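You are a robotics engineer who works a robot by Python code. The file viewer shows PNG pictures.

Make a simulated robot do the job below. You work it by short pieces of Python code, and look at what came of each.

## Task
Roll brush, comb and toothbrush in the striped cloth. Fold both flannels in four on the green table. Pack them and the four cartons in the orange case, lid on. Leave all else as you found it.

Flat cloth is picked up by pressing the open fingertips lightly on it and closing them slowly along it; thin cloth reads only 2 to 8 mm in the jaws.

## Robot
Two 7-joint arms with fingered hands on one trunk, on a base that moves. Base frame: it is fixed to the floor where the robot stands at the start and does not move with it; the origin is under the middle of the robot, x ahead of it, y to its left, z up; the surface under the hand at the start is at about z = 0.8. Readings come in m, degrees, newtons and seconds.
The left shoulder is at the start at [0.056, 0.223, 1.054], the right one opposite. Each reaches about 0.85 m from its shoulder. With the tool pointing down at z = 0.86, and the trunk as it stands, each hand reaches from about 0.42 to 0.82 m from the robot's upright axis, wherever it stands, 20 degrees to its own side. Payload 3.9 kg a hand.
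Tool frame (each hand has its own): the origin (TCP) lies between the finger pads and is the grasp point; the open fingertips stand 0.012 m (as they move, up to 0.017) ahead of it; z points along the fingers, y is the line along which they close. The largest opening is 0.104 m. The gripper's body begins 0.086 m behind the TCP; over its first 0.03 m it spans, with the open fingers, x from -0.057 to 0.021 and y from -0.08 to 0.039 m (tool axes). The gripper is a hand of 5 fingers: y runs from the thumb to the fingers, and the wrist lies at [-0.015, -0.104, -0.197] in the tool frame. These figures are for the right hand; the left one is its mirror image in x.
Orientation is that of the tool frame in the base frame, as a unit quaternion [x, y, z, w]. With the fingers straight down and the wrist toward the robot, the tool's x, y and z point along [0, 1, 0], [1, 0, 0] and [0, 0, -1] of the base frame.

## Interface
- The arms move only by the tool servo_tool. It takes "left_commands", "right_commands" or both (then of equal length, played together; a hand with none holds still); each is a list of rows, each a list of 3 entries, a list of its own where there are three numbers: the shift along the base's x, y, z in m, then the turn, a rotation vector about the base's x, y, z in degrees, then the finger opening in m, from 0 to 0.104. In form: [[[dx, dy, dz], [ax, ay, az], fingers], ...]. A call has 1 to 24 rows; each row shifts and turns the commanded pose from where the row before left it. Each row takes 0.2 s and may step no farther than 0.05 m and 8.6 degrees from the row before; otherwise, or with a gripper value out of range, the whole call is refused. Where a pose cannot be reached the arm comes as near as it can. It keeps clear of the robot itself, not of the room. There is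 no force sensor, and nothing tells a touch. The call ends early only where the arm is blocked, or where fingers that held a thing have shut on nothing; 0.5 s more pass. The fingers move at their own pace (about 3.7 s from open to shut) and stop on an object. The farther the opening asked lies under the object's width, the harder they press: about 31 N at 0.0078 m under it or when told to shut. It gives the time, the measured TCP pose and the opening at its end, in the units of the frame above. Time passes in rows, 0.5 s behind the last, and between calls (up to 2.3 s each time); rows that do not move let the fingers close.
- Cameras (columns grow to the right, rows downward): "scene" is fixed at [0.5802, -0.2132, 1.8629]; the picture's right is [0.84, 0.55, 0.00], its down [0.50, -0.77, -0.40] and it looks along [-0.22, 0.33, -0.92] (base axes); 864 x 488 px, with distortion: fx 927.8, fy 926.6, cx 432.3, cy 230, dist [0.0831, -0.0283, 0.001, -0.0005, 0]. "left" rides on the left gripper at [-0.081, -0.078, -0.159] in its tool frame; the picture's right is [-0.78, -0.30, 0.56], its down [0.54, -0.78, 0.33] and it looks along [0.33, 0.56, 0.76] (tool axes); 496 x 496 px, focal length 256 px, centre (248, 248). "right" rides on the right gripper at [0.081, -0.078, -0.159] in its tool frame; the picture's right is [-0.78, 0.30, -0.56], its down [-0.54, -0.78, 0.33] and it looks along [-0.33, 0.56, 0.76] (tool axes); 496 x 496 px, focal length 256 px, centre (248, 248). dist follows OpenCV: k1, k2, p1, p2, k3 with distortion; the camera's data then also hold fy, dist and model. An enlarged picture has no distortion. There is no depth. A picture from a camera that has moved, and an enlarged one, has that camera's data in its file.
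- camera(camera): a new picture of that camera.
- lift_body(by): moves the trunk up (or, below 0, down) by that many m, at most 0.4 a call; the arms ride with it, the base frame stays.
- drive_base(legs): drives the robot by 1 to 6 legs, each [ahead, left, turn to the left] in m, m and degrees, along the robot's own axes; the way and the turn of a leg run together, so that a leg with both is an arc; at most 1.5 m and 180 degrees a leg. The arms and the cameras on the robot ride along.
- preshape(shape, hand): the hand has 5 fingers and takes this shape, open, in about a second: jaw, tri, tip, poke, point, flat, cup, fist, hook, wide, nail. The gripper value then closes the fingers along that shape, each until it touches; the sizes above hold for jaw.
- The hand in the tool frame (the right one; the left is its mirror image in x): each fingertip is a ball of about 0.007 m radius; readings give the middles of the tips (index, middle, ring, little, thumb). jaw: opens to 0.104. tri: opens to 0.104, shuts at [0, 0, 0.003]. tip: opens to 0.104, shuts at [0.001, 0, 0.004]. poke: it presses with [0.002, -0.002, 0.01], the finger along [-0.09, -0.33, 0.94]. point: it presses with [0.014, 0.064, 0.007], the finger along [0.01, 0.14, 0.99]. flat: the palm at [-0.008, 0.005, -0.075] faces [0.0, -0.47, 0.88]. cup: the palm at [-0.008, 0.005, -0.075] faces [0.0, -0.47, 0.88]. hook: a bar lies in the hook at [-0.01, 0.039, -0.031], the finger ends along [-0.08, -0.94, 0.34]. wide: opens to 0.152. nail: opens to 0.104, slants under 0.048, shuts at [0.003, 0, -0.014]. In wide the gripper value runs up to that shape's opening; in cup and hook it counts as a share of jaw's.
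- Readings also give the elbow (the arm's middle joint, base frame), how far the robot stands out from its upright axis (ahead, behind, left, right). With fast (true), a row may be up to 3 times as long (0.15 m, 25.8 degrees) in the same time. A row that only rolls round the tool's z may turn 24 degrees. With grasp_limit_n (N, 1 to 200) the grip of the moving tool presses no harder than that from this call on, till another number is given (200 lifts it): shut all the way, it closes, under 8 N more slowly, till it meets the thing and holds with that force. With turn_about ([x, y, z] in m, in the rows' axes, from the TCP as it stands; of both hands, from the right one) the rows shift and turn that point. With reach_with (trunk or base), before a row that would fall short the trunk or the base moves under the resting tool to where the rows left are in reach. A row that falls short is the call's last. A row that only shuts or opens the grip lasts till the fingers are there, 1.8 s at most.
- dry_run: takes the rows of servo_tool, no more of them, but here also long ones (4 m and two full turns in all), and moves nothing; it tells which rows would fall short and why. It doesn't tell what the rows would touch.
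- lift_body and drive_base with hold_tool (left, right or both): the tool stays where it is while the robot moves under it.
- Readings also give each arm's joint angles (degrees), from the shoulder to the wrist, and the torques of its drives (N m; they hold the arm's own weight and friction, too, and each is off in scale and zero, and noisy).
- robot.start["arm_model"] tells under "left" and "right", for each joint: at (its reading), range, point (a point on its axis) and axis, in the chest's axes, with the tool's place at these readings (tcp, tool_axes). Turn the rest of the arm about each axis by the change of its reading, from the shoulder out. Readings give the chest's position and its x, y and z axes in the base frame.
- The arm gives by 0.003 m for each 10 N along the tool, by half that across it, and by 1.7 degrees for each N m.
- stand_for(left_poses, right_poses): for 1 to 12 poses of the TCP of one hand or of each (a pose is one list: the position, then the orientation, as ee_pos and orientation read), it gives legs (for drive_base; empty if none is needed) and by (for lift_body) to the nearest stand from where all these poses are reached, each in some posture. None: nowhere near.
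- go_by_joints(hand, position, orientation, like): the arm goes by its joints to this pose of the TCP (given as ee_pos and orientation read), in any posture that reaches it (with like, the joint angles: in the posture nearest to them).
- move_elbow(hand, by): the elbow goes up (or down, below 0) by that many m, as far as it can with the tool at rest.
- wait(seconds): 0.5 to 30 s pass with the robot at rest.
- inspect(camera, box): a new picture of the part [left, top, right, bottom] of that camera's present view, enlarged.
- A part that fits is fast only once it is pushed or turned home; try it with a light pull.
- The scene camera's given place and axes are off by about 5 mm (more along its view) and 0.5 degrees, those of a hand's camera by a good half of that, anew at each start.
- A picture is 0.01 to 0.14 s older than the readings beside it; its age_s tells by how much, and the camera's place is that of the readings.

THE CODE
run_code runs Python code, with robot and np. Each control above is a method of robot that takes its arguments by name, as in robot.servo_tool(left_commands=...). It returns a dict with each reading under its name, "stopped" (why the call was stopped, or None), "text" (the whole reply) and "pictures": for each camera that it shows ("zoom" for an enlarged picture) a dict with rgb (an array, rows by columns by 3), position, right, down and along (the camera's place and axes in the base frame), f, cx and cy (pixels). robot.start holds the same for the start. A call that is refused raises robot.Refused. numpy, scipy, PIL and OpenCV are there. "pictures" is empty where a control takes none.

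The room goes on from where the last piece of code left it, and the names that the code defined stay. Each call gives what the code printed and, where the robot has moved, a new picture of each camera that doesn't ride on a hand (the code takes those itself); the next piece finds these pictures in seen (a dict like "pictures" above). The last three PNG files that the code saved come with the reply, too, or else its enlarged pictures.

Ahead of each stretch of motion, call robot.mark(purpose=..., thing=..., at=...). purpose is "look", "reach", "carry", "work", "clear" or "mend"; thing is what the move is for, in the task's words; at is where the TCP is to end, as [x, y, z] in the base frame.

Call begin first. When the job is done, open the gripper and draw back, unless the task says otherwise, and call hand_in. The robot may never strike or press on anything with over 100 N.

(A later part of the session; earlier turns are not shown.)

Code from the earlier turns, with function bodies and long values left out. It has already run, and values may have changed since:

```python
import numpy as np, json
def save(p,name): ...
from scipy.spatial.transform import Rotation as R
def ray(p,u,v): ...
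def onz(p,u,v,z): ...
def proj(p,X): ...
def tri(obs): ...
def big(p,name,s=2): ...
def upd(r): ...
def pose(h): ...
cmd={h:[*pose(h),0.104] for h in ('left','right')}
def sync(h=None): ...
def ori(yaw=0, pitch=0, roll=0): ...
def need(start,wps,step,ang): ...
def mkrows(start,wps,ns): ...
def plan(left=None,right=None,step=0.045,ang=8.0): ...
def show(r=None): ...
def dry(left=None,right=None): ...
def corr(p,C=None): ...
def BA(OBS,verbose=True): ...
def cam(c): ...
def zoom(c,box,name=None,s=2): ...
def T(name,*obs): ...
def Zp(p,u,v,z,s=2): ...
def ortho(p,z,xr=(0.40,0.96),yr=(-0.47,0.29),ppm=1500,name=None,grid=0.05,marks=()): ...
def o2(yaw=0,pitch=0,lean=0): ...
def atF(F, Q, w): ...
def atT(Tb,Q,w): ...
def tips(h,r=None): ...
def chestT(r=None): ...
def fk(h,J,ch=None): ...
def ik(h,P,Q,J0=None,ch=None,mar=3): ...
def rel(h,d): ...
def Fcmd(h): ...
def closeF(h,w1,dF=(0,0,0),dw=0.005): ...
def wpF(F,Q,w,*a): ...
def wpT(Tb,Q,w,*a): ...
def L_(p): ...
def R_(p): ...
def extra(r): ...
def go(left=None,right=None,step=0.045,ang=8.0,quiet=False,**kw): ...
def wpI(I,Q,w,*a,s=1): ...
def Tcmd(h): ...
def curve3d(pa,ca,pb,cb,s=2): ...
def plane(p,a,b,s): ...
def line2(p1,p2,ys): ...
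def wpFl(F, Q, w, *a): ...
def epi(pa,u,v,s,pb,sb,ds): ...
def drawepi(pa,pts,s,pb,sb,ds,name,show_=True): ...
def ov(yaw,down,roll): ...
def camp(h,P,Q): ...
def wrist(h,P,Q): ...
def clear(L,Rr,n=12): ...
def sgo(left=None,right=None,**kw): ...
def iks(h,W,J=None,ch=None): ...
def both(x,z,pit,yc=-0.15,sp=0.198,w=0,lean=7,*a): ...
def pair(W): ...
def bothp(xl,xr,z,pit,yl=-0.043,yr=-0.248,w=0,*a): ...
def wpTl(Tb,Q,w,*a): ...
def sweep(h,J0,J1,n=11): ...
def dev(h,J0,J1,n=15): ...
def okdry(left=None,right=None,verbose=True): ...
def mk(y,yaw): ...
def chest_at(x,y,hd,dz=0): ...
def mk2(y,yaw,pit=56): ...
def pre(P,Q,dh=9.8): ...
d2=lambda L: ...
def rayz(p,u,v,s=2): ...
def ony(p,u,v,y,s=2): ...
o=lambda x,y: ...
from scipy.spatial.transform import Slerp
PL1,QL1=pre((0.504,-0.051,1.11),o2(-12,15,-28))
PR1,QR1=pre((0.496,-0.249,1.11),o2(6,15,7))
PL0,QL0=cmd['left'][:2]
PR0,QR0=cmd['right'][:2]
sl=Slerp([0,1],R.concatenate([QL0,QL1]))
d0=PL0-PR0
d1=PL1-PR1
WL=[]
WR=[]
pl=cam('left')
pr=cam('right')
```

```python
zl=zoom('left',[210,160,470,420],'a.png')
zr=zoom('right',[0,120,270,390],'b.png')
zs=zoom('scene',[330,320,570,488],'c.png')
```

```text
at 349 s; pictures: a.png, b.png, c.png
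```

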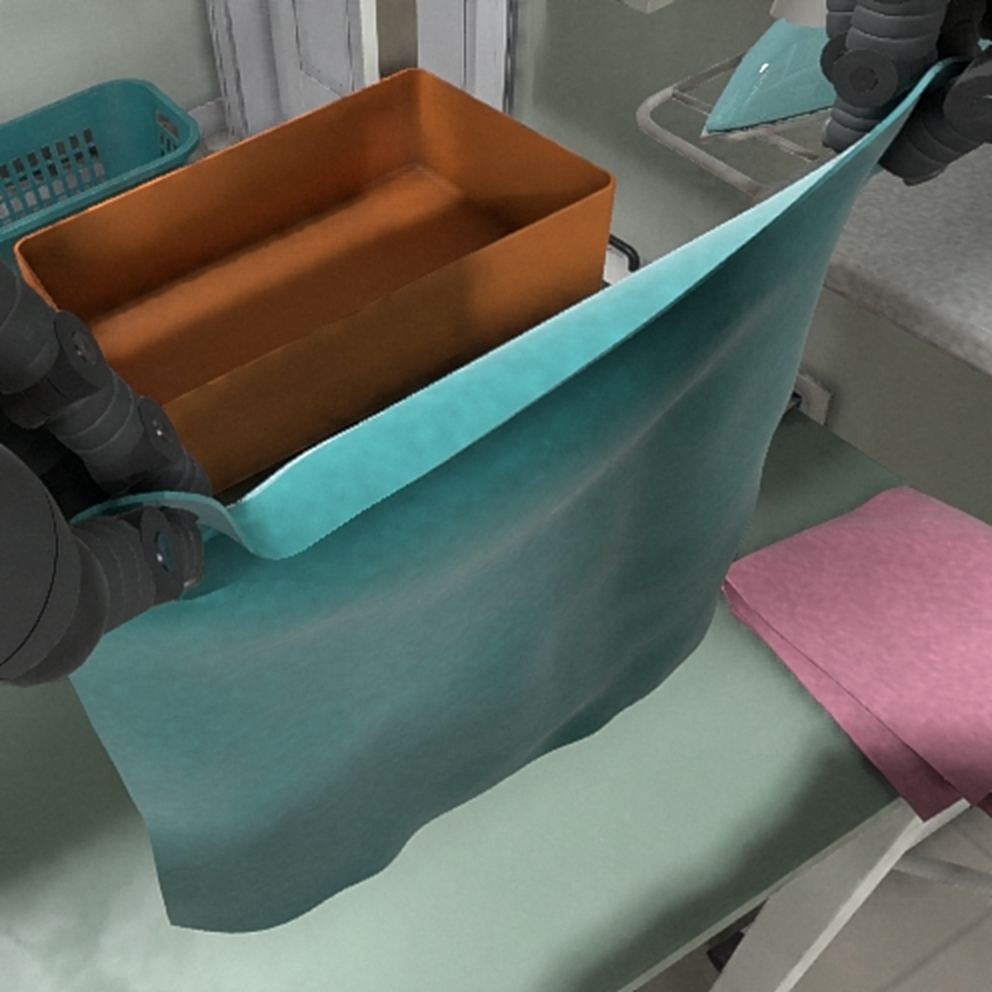

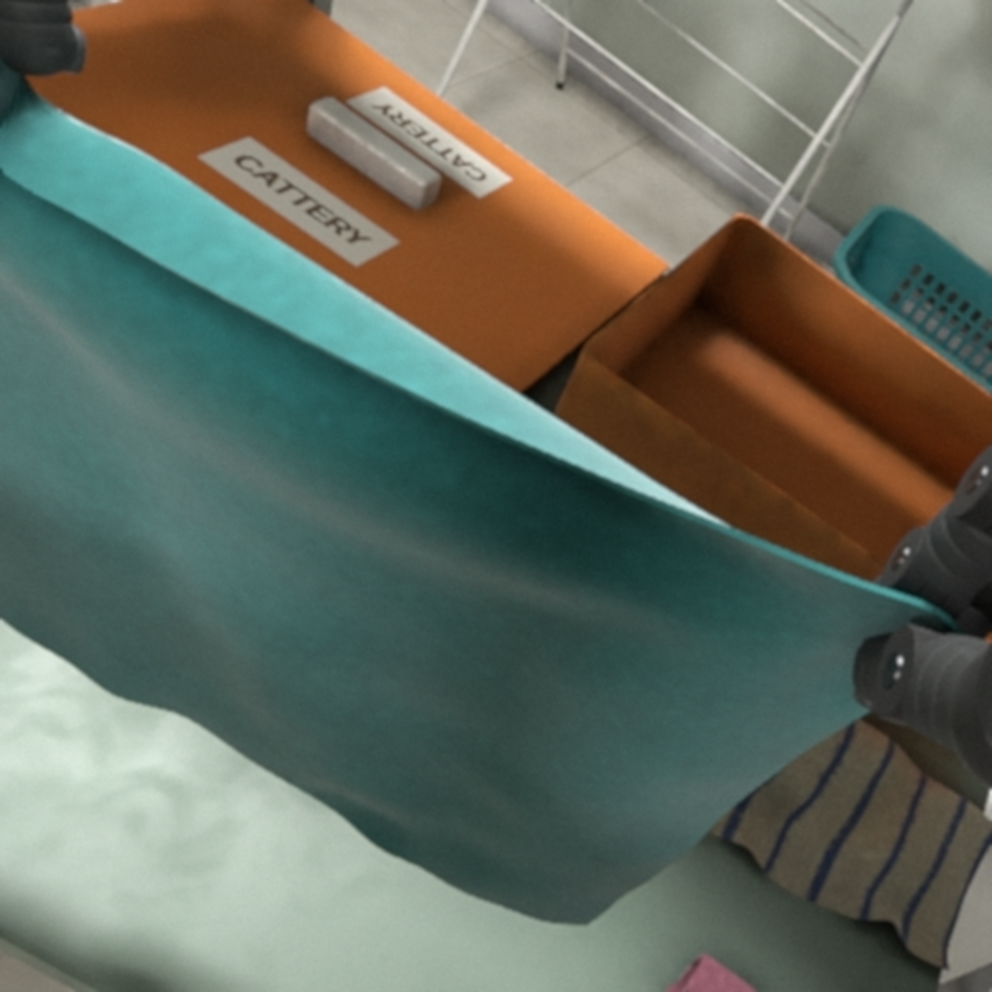

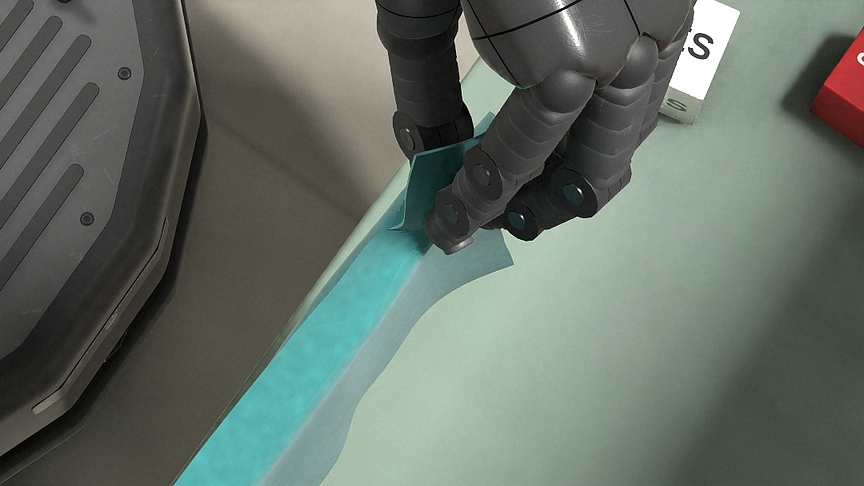

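```python
BL=T('BL',(zl,170,925,2),(zs,514,265,1)); BR=T('BR',(zr,590,922,2),(zl,700,650,2))
TLc=T('TL',(zs,415,153,1),(zl,75,517,2))
print(pose('left')[0]-BL,pose('right')[0]-BR)
# generic hand spheres (right hand coords)
def hsph(h,P,Q,w=0):
    s=1 if h=='right' else -1; a=w/2
    pts=[([0.081,-0.078,-0.159],0.024,'cam'),([-0.015,-0.104,-0.197],0.05,'wrist'),([-0.015,-0.06,-0.145],0.04,'cuff'),([-0.017,-0.01,-0.095],0.03,'palm'),([-0.044,-0.01,-0.095],0.016,'hypo'),([-0.044,0.02,-0.075],0.015,'litk'),([0.008,0.022,-0.078],0.015,'idxk'),([0.0,-0.045,-0.075],0.02,'thenar'),
         ([0.0,-0.03-a*0.5,-0.04],0.011,'thm'),([0.008,0.035+a*0.5,-0.04],0.011,'idx'),([-0.044,0.028+a*0.5,-0.045],0.011,'lit'),
         ([0.006,0.007+a,0.004],0.007,'t_i'),([-0.011,0.007+a,0.004],0.007,'t_m'),([-0.027,0.008+a,0],0.007,'t_r'),([-0.042,0.01+a*0.9,-0.012-0.13*a],0.007,'t_l'),([0,-0.008-a,0.003],0.007,'t_t')]
    return [(np.array(P)+Q.apply([s*p[0],p[1],p[2]]),r,nm) for p,r,nm in pts]
def boxd(p,B):
    c,hs,yaw=B; q=R.from_euler('z',-yaw,degrees=True).apply(p-np.array(c)); d=np.abs(q)-np.array(hs)
    return np.linalg.norm(np.maximum(d,0))+min(d.max(),0)
OBS={'table':((0.6886,-0.1,0.7795),(0.248,0.35,0.02),-2.2),'WIPES':((0.503,0.103,0.821),(0.028,0.02,0.021),8),'SUPPER':((0.59,0.13,0.821),(0.03,0.03,0.021),0),'CATNIP':((0.68,0.11,0.821),(0.03,0.03,0.021),0),'BISCUIT':((0.51,0.21,0.821),(0.03,0.03,0.021),0),
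     'shelf':((0.835,-0.1,1.203),(0.135,0.39,0.008),-2.2),'board':((0.6,-0.68,0.845),(0.6,0.2,0.015),0)}
def obsclear(h,W,n=8,obs=None,start=None,thr=0.02):
    obs=obs or OBS; P0,Q0,w0=start or cmd[h]; res={}
    for i,w in enumerate(W):
        s=Slerp([0,1],R.concatenate([Q0,w[1]]))
        for f in np.linspace(0,1,n)[1:]:
            for p,r,nm in hsph(h,P0+(np.array(w[0])-P0)*f,s(f),w0+(w[2]-w0)*f):
                for k,B in obs.items():
                    d=boxd(p,B)-r
                    if d<res.get(k,(9,))[0]: res[k]=(round(float(d),4),nm,round(i+f,2))
        P0,Q0,w0=np.array(w[0]),w[1],w[2]
    print(h,{k:v for k,v in res.items() if v[0]<thr})
def b2(xl,xr,z,pit,yl=-0.050,yr=-0.250,ll=-42,dzl=0,w=0,*a):
    return (np.array([xl,yl,z+dzl]),o2(-4,pit,ll),w,*a),(np.array([xr,yr,z]),o2(6,pit,7),w,*a)
W1=[b2(0.449,0.441,1.06,8),b2(0.426,0.418,1.035,2),b2(0.424,0.416,0.985,0),b2(0.494,0.486,0.945,-3),b2(0.569,0.561,0.905,-8),b2(0.608,0.600,0.888,-10)]
W2=[b2(0.622,0.618,0.886,-10),b2(0.56,0.554,0.878,8),b2(0.495,0.488,0.858,30,-0.046,-0.248),b2(0.452,0.444,0.836,44,-0.043,-0.246,dzl=0.002),b2(0.4435,0.434,0.8215,46,-0.04,-0.243,dzl=0.002)]
L,Rr=pair(W1+W2); obsclear('left',L,thr=0.04); obsclear('right',Rr,thr=0.04); clear(L,Rr); iks('left',L); iks('right',Rr); print(okdry(L,Rr))
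```

```text
BL [ 0.5108 -0.0182  0.899 ] [[0.6, 0.0], [1.1, -0.7]]
BR [ 0.5073 -0.2619  0.8492] [[-3.8, 5.2], [-3.2, -4.8]]
TL [ 0.4907 -0.046   1.13  ] [[20.8, -17.5], [21.3, -3.3]]
[-0.0079 -0.0366  0.2092] [-0.0123  0.0089  0.2611]
left {'table': (0.01, 't_t', np.float64(11.0)), 'WIPES': (0.0349, 'hypo', np.float64(9.29))}
right {'table': (0.0078, 't_t', np.float64(11.0))}
least gap (np.float64(0.133), 'cam', 'cam', 0.09) largest TCP distance 0.203
left [ 0.449 -0.05   1.06 ] [ 56.  32. -44. 128.  44. -76.  81.] 0.0 0.0 elb [0.28 0.34 1.  ] wr [0.34 0.1  1.18]
left [ 0.426 -0.05   1.035] [ 53.  32. -45. 130.  46. -78.  84.] 0.0 0.0 elb [0.27 0.34 0.99] wr [0.33 0.1  1.17]
left [ 0.424 -0.05   0.985] [ 47.  34. -47. 129.  42. -73.  82.] 0.0 0.0 elb [0.24 0.35 0.97] wr [0.33 0.1  1.12]
left [ 0.494 -0.05   0.945] [ 48.  31. -48. 112.  47. -64.  72.] 0.0 0.0 elb [0.25 0.33 0.97] wr [0.41 0.1  1.09]
left [ 0.569 -0.05   0.905] [ 53.  24. -49.  89.  55. -60.  59.] 0.0 0.0 elb [0.28 0.3  0.98] wr [0.49 0.1  1.05]
left [ 0.608 -0.05   0.888] [ 56.  19. -48.  75.  60. -58.  50.] 0.0 0.0 elb [0.3  0.27 0.99] wr [0.54 0.1  1.04]
left [ 0.622 -0.05   0.886] [ 57.  17. -48.  71.  61. -57.  47.] 0.0 0.0 elb [0.3  0.26 0.99] wr [0.55 0.1  1.04]
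left [ 0.56  -0.05   0.878] [ 40.  24. -45.  96.  39. -46.  55.] 0.0 0.0 elb [0.23 0.3  0.93] wr [0.45 0.1  1.  ]
left [ 0.495 -0.046  0.858] [ 16.  24. -37. 109.  16. -26.  48.] 0.0 0.0 elb [0.12 0.3  0.87] wr [0.35 0.11 0.92]
left [ 0.452 -0.043  0.838] [  2.  22. -33. 109.   6.  -6.  40.] 0.0 0.0 elb [0.05 0.29 0.85] wr [0.29 0.11 0.86]
left [ 0.444 -0.04   0.824] [ -1.  21. -33. 107.   5.  -0.  39.] 0.0 0.0 elb [0.04 0.29 0.85] wr [0.28 0.11 0.84]
right [ 0.441 -0.25   1.06 ] [ 91.  67. -71. 132.  66. -74.  62.] 0.0 0.0 elb [ 0.18 -0.56  1.16] wr [ 0.32 -0.3   1.24]
right [ 0.418 -0.25   1.035] [ 90.  68. -72. 133.  69. -76.  63.] 0.0 0.0 elb [ 0.17 -0.56  1.16] wr [ 0.31 -0.3   1.23]
right [ 0.416 -0.25   0.985] [ 84.  68. -76. 134.  62. -72.  64.] 0.0 0.0 elb [ 0.17 -0.56  1.14] wr [ 0.32 -0.3   1.18]
right [ 0.486 -0.25   0.945] [ 81.  59. -79. 117.  61. -67.  57.] 0.0 0.0 elb [ 0.21 -0.54  1.13] wr [ 0.4  -0.3   1.14]
right [ 0.561 -0.25   0.905] [ 80.  48. -81.  94.  66. -64.  45.] 0.0 0.0 elb [ 0.26 -0.5   1.11] wr [ 0.49 -0.3   1.11]
right [ 0.6   -0.25   0.888] [ 79.  41. -81.  80.  70. -63.  38.] 0.0 0.0 elb [ 0.29 -0.47  1.11] wr [ 0.54 -0.3   1.1 ]
right [ 0.618 -0.25   0.886] [ 80.  38. -80.  75.  71. -62.  34.] 0.0 0.0 elb [ 0.3  -0.45  1.1 ] wr [ 0.55 -0.3   1.1 ]
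right [ 0.554 -0.25   0.878] [ 67.  54. -76. 106.  42. -53.  58.] 0.0 0.0 elb [ 0.22 -0.52  1.08] wr [ 0.43 -0.3   1.06]
right [ 0.488 -0.248  0.858] [ 40.  63. -69. 124. -11. -46.  88.] 0.0 0.0 elb [ 0.14 -0.55  1.04] wr [ 0.31 -0.31  0.97]
right [ 0.444 -0.246  0.836] [ 25.  64. -71. 124. -52. -50. 112.] 0.0 0.0 elb [ 0.1  -0.55  1.01] wr [ 0.24 -0.31  0.9 ]
right [ 0.434 -0.243  0.822] [ 22.  62. -72. 121. -60. -52. 116.] 0.0 0.0 elb [ 0.09 -0.55  1.  ] wr [ 0.23 -0.3   0.88]
True
at 349 s; pictures: scene
```

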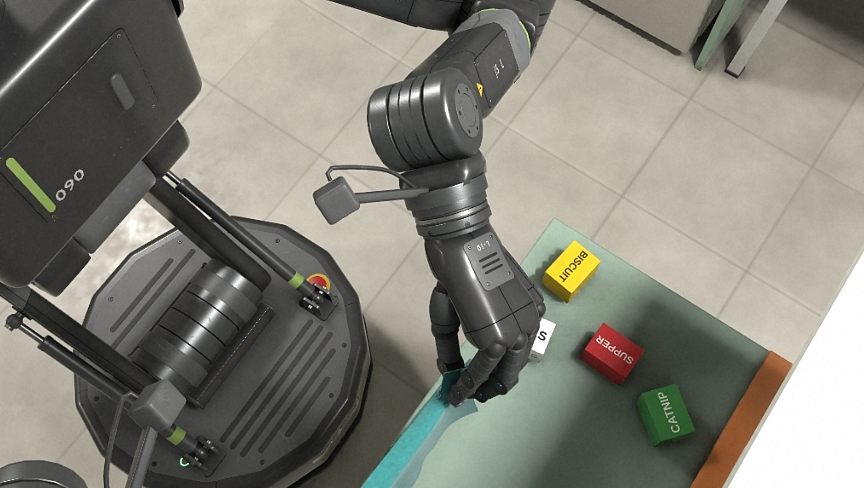

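```python
robot.mark(purpose='work',thing='teal flannel',at=[0.569,-0.05,0.905])
L,Rr=pair(W1[:5]); go(left=L,right=Rr,step=0.035,grasp_limit_n=15)
pl=cam('left'); big(pl,'a.png',2)
pr=cam('right'); big(pr,'b.png',2)
```

```text
left [ 0.5698 -0.0494  0.9047] err mm [ 0.8  0.6 -0.3] deg [-0.  -0.3  0.1] w 0.0 J [53.3, 24.4, -49.8, 89.6, 55.1, -59.1, 59.8] elb [0.281, 0.303, 0.978]
right [ 0.5608 -0.248   0.9045] err mm [-0.2  2.  -0.5] deg [ 0.  -0.2  0.2] w 0.0 J [80.0, 48.2, -80.8, 94.8, 66.4, -64.1, 45.5] elb [0.26, -0.496, 1.114]
t 352.5 base [0.0076, -0.0418, -0.4] chest [-0.0026, -0.0406, 1.1634]
at 354 s; pictures: scene, a.png, b.png
```

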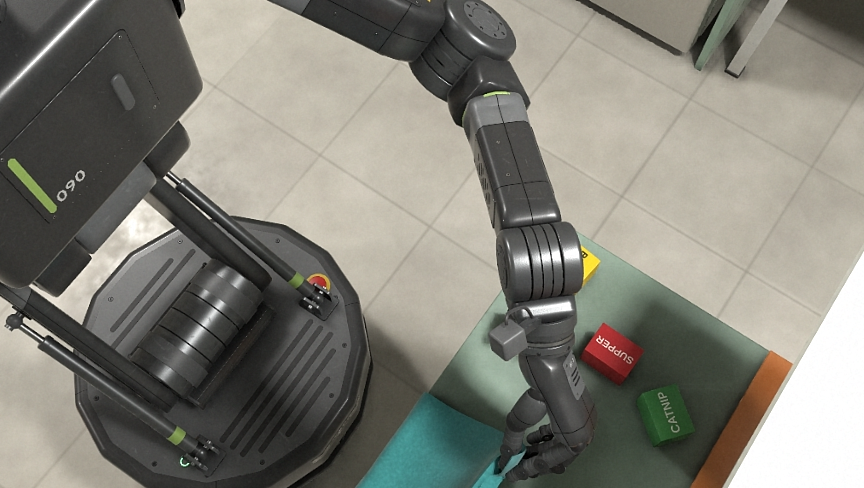

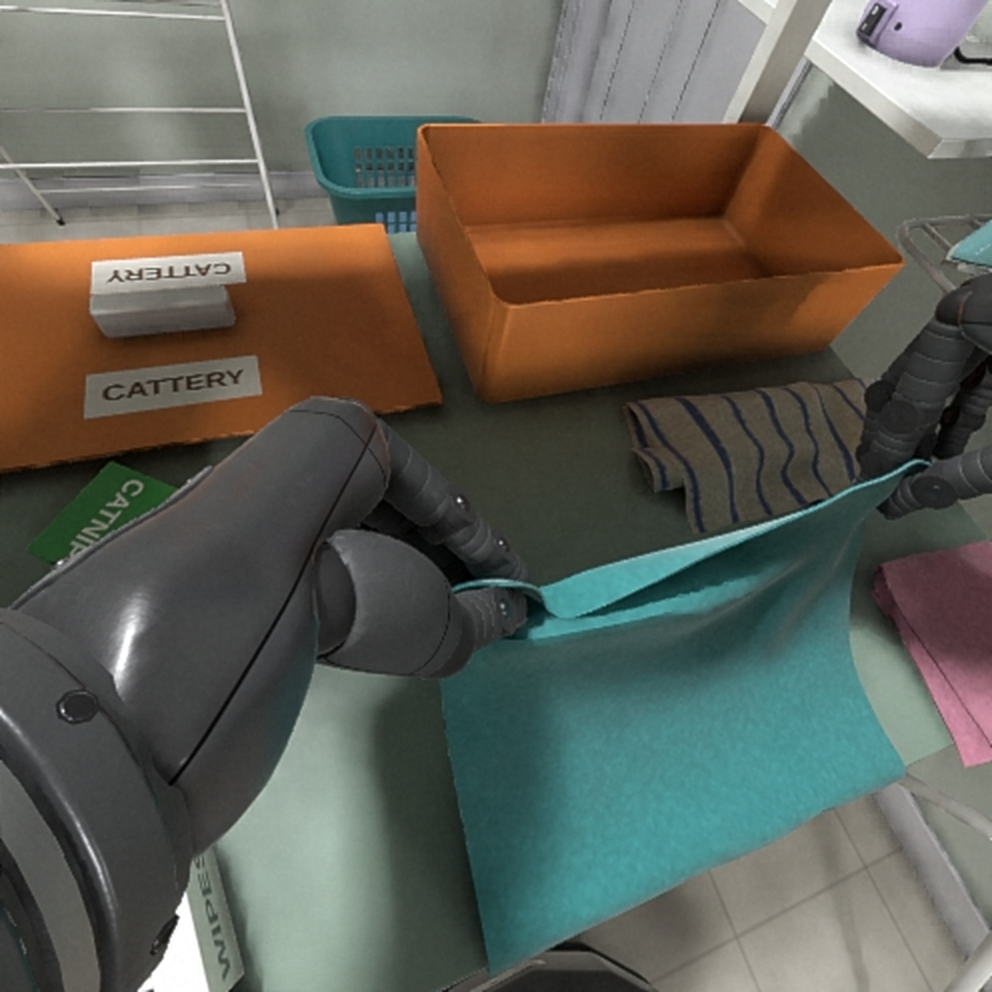

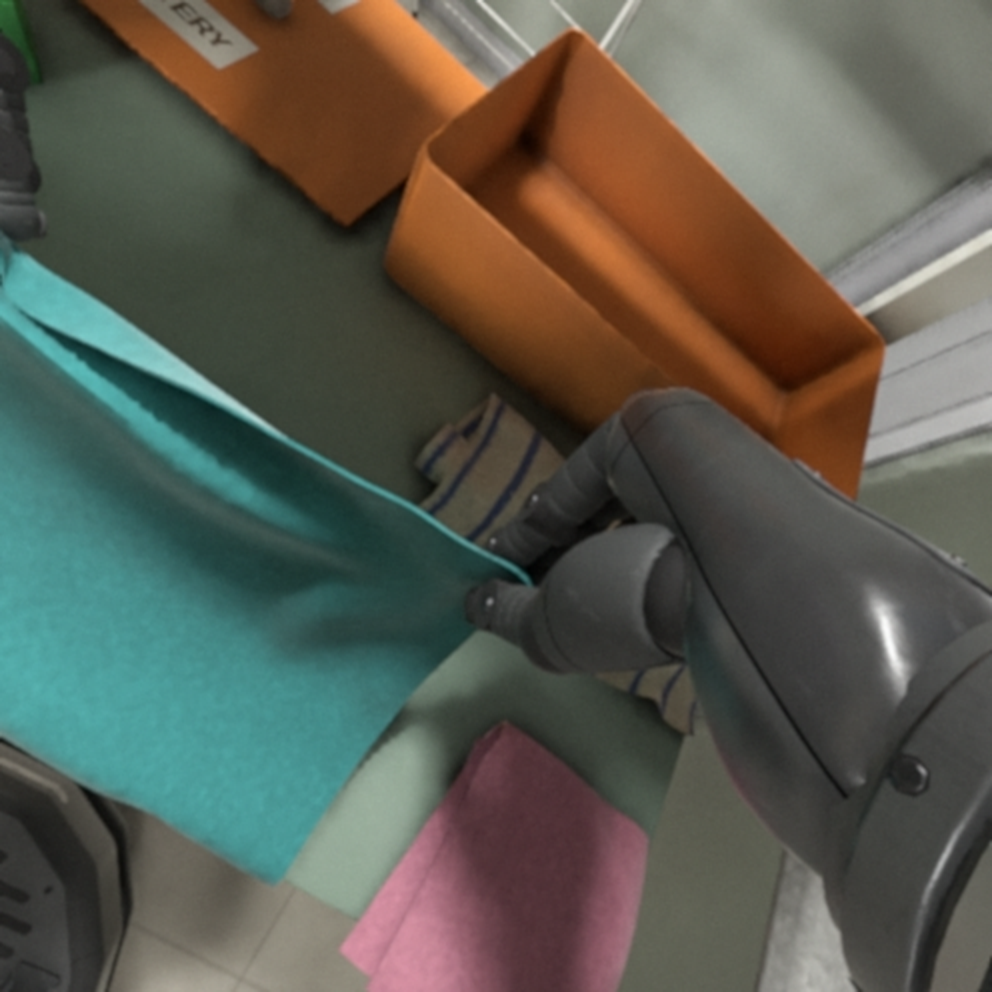

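```python
L,Rr=pair(W1[5:]); go(left=L,right=Rr,step=0.025,grasp_limit_n=15)
pl=cam('left'); big(pl,'a.png',2)
pr=cam('right'); big(pr,'b.png',2)
zs=zoom('scene',[330,350,570,488],'c.png')
```

```text
left [ 0.6087 -0.0497  0.8893] err mm [0.7 0.3 1.3] deg [-0.2 -0.3 -0. ] w 0.0 J [56.4, 19.8, -49.6, 76.3, 60.0, -57.2, 51.5] elb [0.298, 0.278, 0.987]
right [ 0.6001 -0.248   0.8879] err mm [ 0.1  2.  -0.1] deg [-0.  -0.2  0.1] w 0.0 J [79.5, 41.5, -80.4, 81.5, 69.4, -63.2, 38.1] elb [0.284, -0.468, 1.106]
t 354.4 base [0.0077, -0.0418, -0.4] chest [-0.002, -0.0407, 1.1635]
at 355 s; pictures: scene, a.png, b.png, c.png
```

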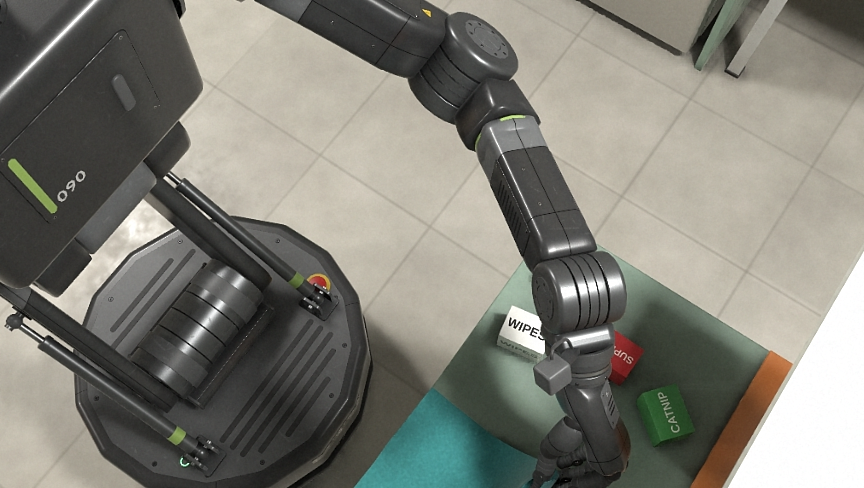

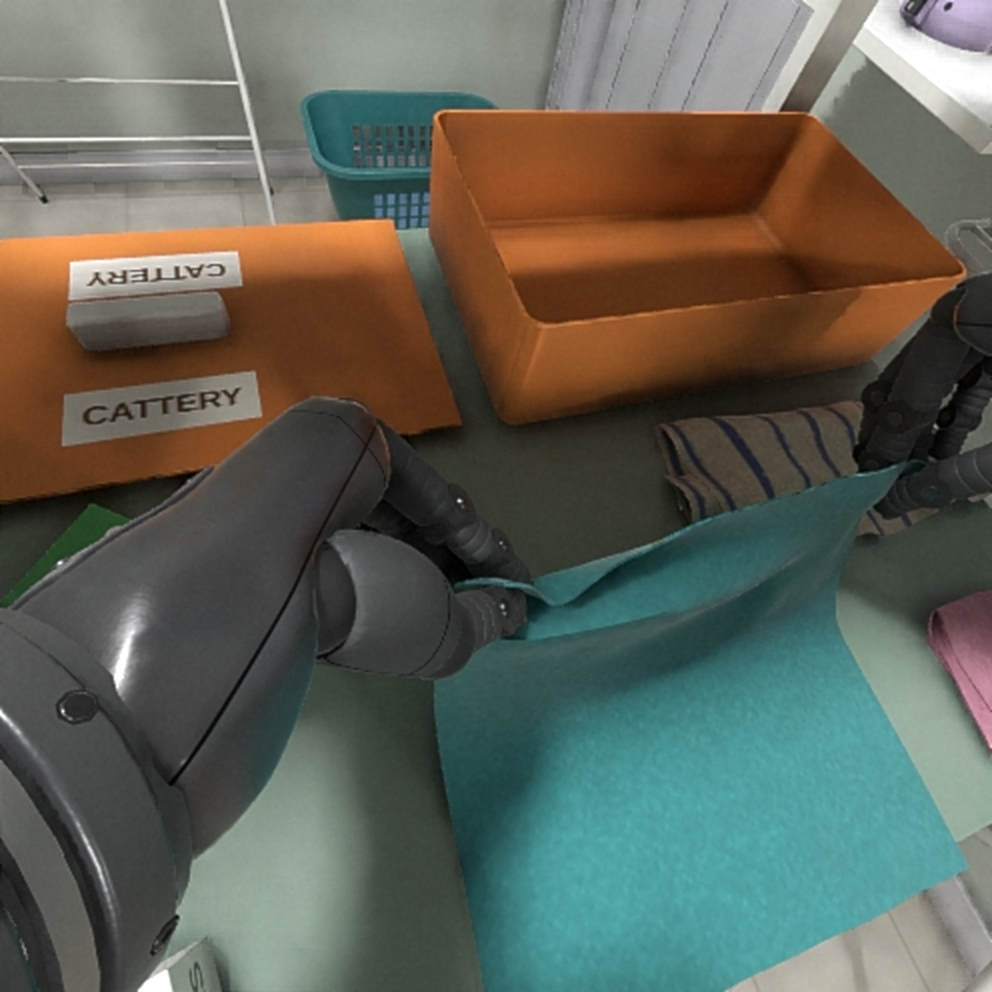

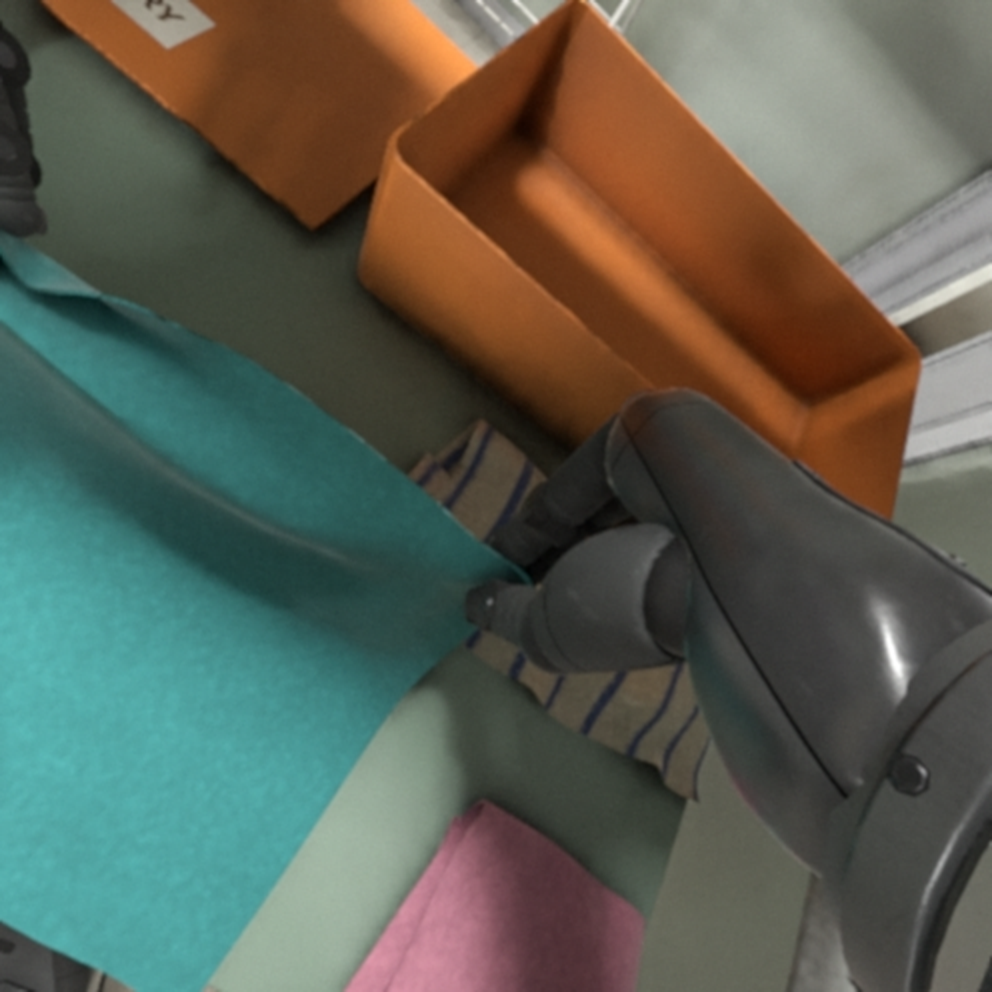

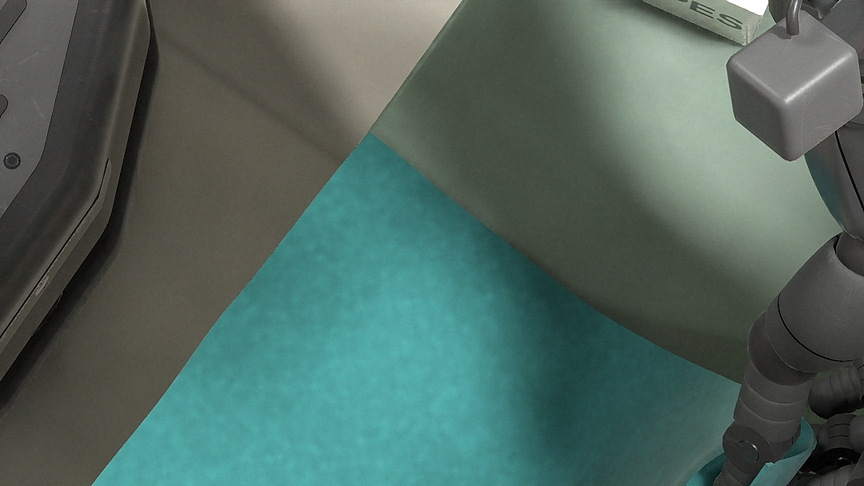

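```python
BL=Zp(zs,372,132,0.802,1); print(BL)
zl=zoom('left',[400,350,496,446],'a.png')
print(Zp(pl,965,870,0.798),Zp(pl,958,843,0.802), Zp(pl,842,632,0.802))
print(Zp(pr,208,987,0.802),Zp(pr,330,780,0.802))
print(Zp(zs,92,486,0.802,1),Zp(zs,600,315,0.804,1))
```

```text
[ 0.4451 -0.0045  0.802 ]
[ 0.4233 -0.2498  0.798 ] [ 0.4354 -0.2514  0.802 ] [ 0.5443 -0.2612  0.802 ]
[ 0.433  -0.2531  0.802 ] [ 0.5109 -0.2531  0.802 ]
[ 0.4334 -0.1461  0.802 ] [ 0.5383 -0.0144  0.804 ]
at 355 s; pictures: a.png
```

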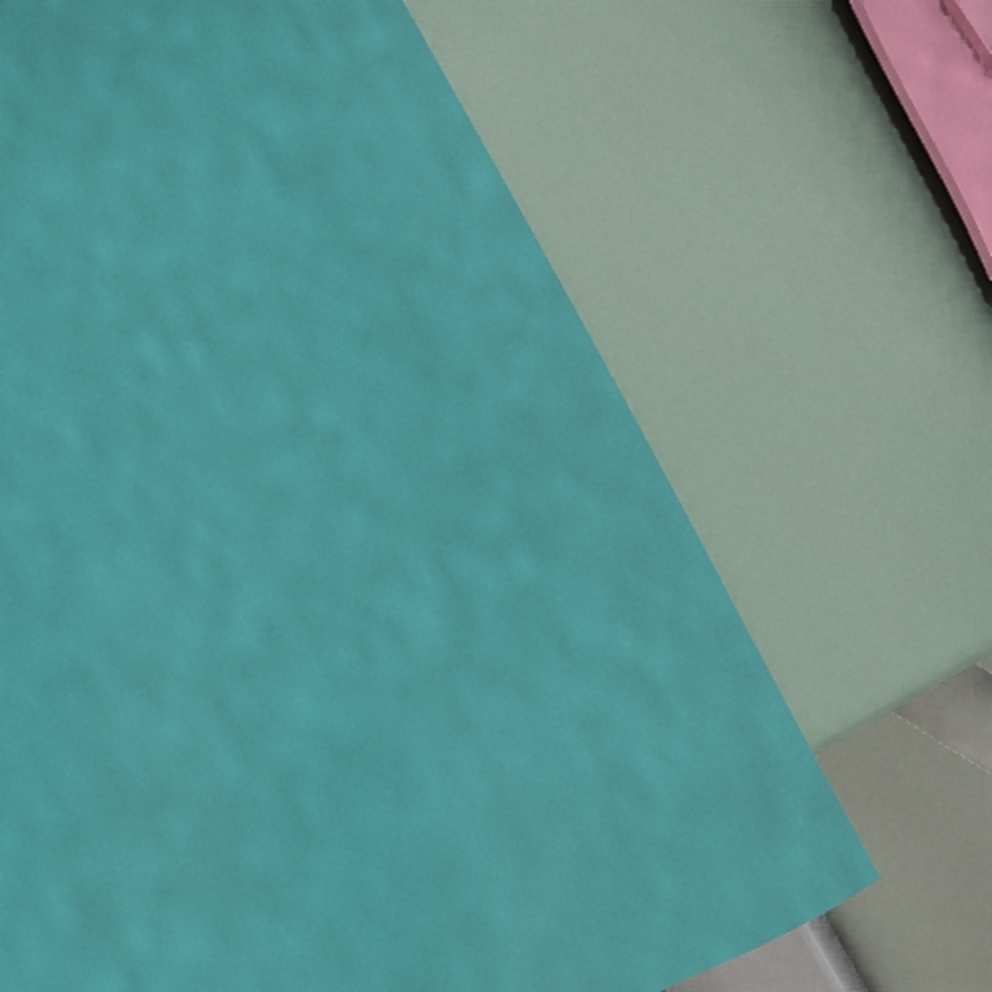

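```python
def b3(pl_,pr_,pit,ll=-42,w=0,*a):
    return (np.array(pl_),o2(-7,pit,ll),w,*a),(np.array(pr_),o2(3,pit,7),w,*a)
W2=[b3((0.572,-0.044,0.878),(0.552,-0.245,0.879),8),b3((0.513,-0.037,0.857),(0.490,-0.239,0.858),30),b3((0.476,-0.033,0.837),(0.452,-0.2355,0.836),44,-40,0,0.02),b3((0.464,-0.031,0.8245),(0.4405,-0.2345,0.8225),46,-40,0,0.01)]
L,Rr=pair(W2); obsclear('left',L,thr=0.04); obsclear('right',Rr,thr=0.04)
robot.mark(purpose='work',thing='teal flannel',at=[0.464,-0.031,0.8245])
sgo(L,Rr,step=0.03,grasp_limit_n=15)
zl=zoom('left',[200,130,496,426],'a.png')
zr=zoom('right',[0,100,300,400],'b.png')
zs=zoom('scene',[330,350,570,488],'c.png')
```

```text
left {'table': (0.0106, 't_t', np.float64(4.0)), 'WIPES': (0.0188, 'hypo', np.float64(2.71))}
right {'table': (0.0082, 't_t', np.float64(4.0))}
left [ 0.4632 -0.0318  0.8255] err mm [-0.8 -0.8  1. ] deg [-0.1 -0.5 -0. ] w 0.0 J [4.6, 24.4, -35.1, 104.1, 4.1, -0.3, 43.2] elb [0.064, 0.308, 0.861]
right [ 0.4391 -0.2317  0.8237] err mm [-1.4  2.8  1.2] deg [-0.  -0.2 -0.3] w 0.0 J [30.4, 59.5, -81.3, 121.7, -56.2, -60.5, 114.4] elb [0.119, -0.536, 1.002]
t 357.6 base [0.0076, -0.0418, -0.4] chest [-0.0057, -0.0407, 1.1645]
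at 358 s; pictures: scene, a.png, b.png, c.png
```

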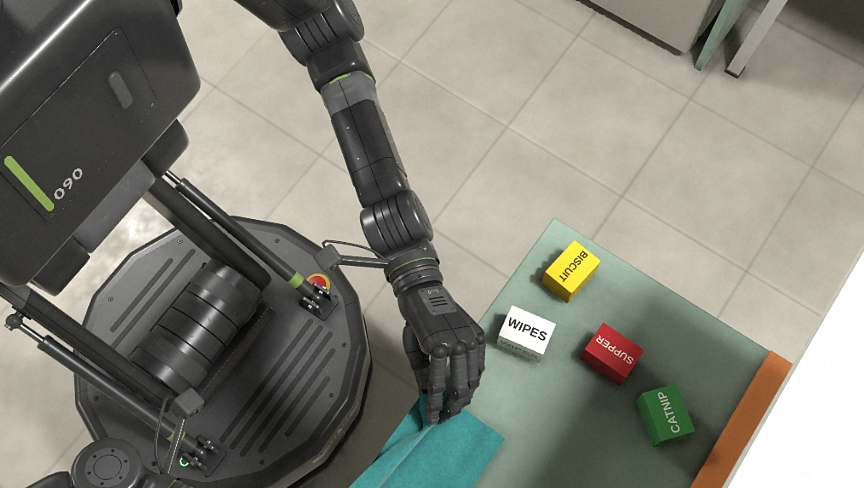

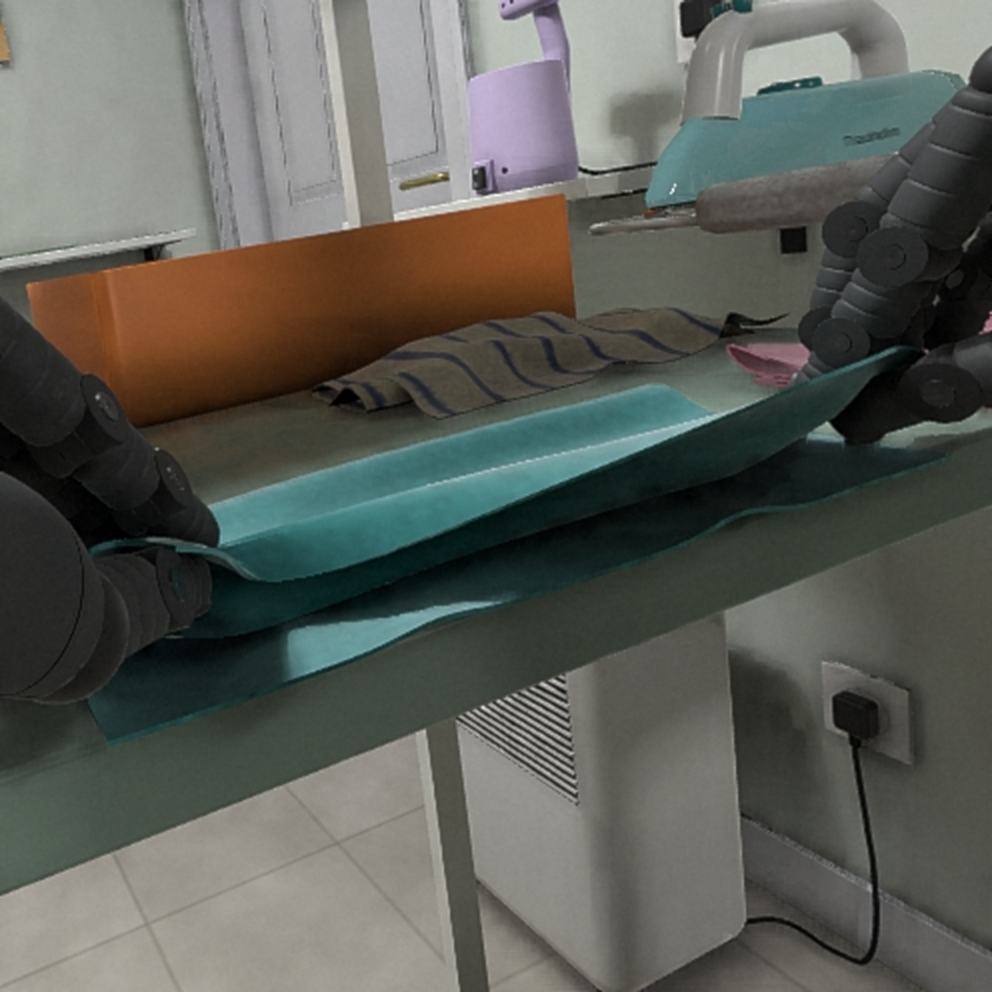

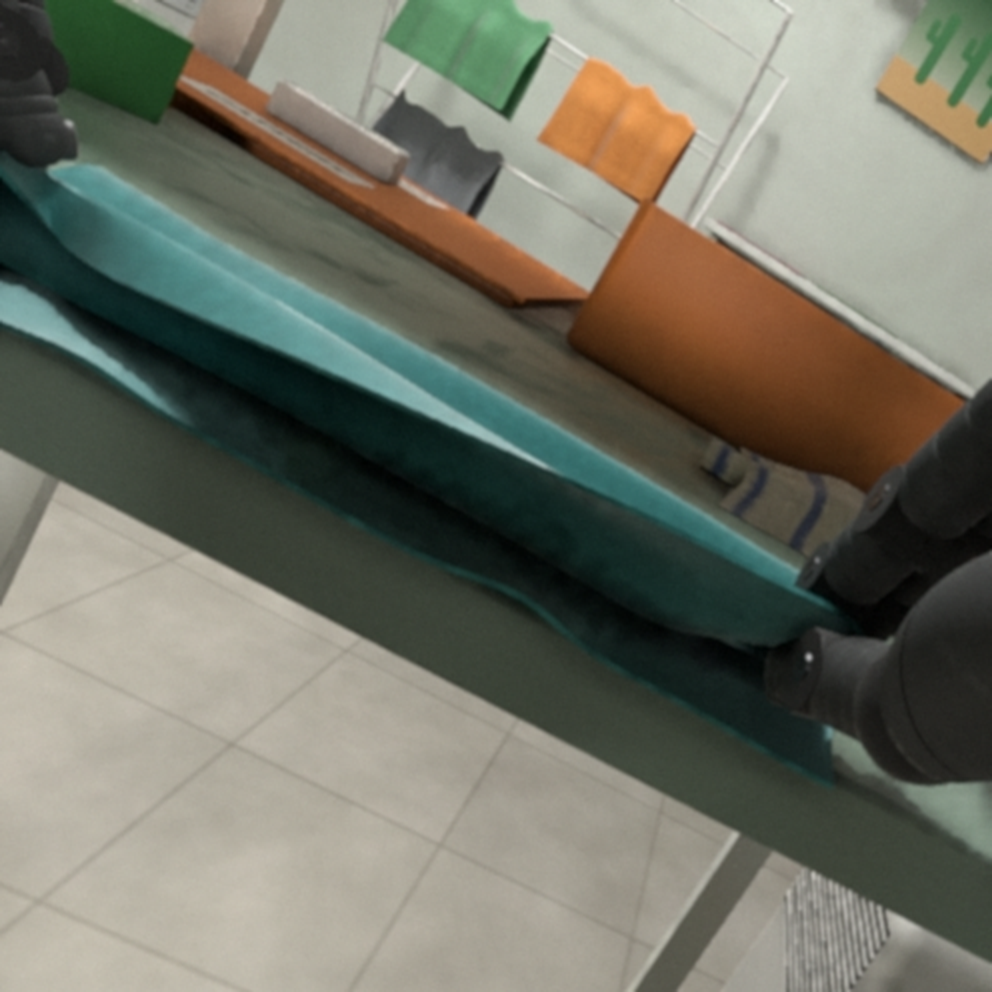

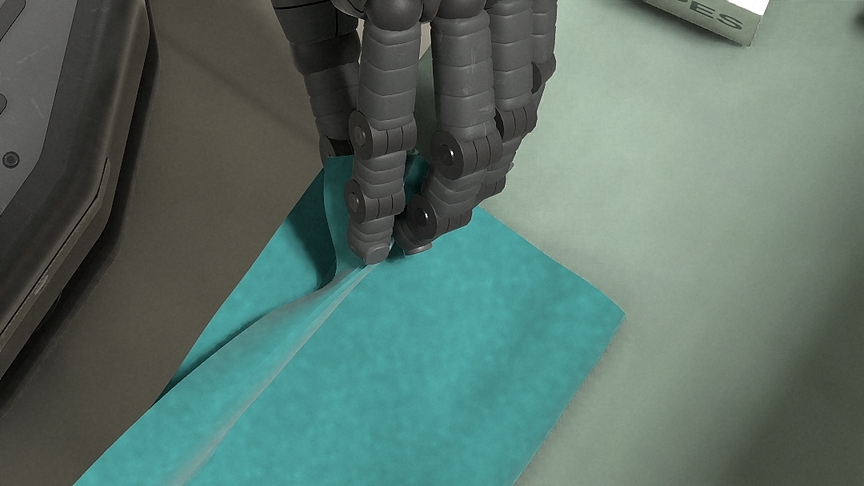

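```python
def thumb_of(h): return cmd[h][0]+cmd[h][1].apply([0,-cmd[h][2]/2-0.007,0.003])
TL_,TR_=thumb_of('left'),thumb_of('right'); QL,QR=cmd['left'][1],cmd['right'][1]
print(TL_,TR_)
L=[wpT(TL_+[0,0,-0.002],QL,0.028,0.045,5),wpT(TL_+[-0.03,0.004,-0.003],QL,0.032,0.012),wpT(TL_+[-0.062,0.004,-0.004],QL,0.04,0.02)]
Rr=[wpT(TR_+[0,0,-0.001],QR,0.028,0.045,5),wpT(TR_+[-0.026,0,-0.002],QR,0.032,0.012),wpT(TR_+[-0.05,-0.004,0.0],QR,0.04,0.02)]
obsclear('left',L); obsclear('right',Rr)
robot.mark(purpose='clear',thing='teal flannel',at=[float(v) for v in L[-1][0]])
sgo(L,Rr,grasp_limit_n=15)
zl=zoom('left',[200,130,496,426],'a.png')
zr=zoom('right',[0,100,300,400],'b.png')
zs=zoom('scene',[330,350,570,488],'c.png')
```

```text
[ 0.4606 -0.0325  0.8179] [ 0.4378 -0.2343  0.8154]
left {'table': (0.0081, 't_t', np.float64(1.57))}
right {'table': (0.0072, 't_t', np.float64(1.14))}
left [ 0.4156 -0.0286  0.8347] err mm [-0.2  0.1 -0.2] deg [-0.  -0.3  0.1] w 0.0405 J [-4.2, 25.4, -32.5, 112.9, 2.5, -2.0, 41.0] elb [0.019, 0.3139, 0.863]
right [ 0.404  -0.2359  0.8365] err mm [-0.4  1.9 -0.4] deg [-0.  -0.2 -0.3] w 0.0386 J [26.4, 63.2, -81.5, 128.0, -58.8, -63.6, 113.5] elb [0.1, -0.547, 1.013]
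t 360.7 base [0.0076, -0.0418, -0.4] chest [-0.0059, -0.0407, 1.1645]
at 361 s; pictures: scene, a.png, b.png, c.png
```

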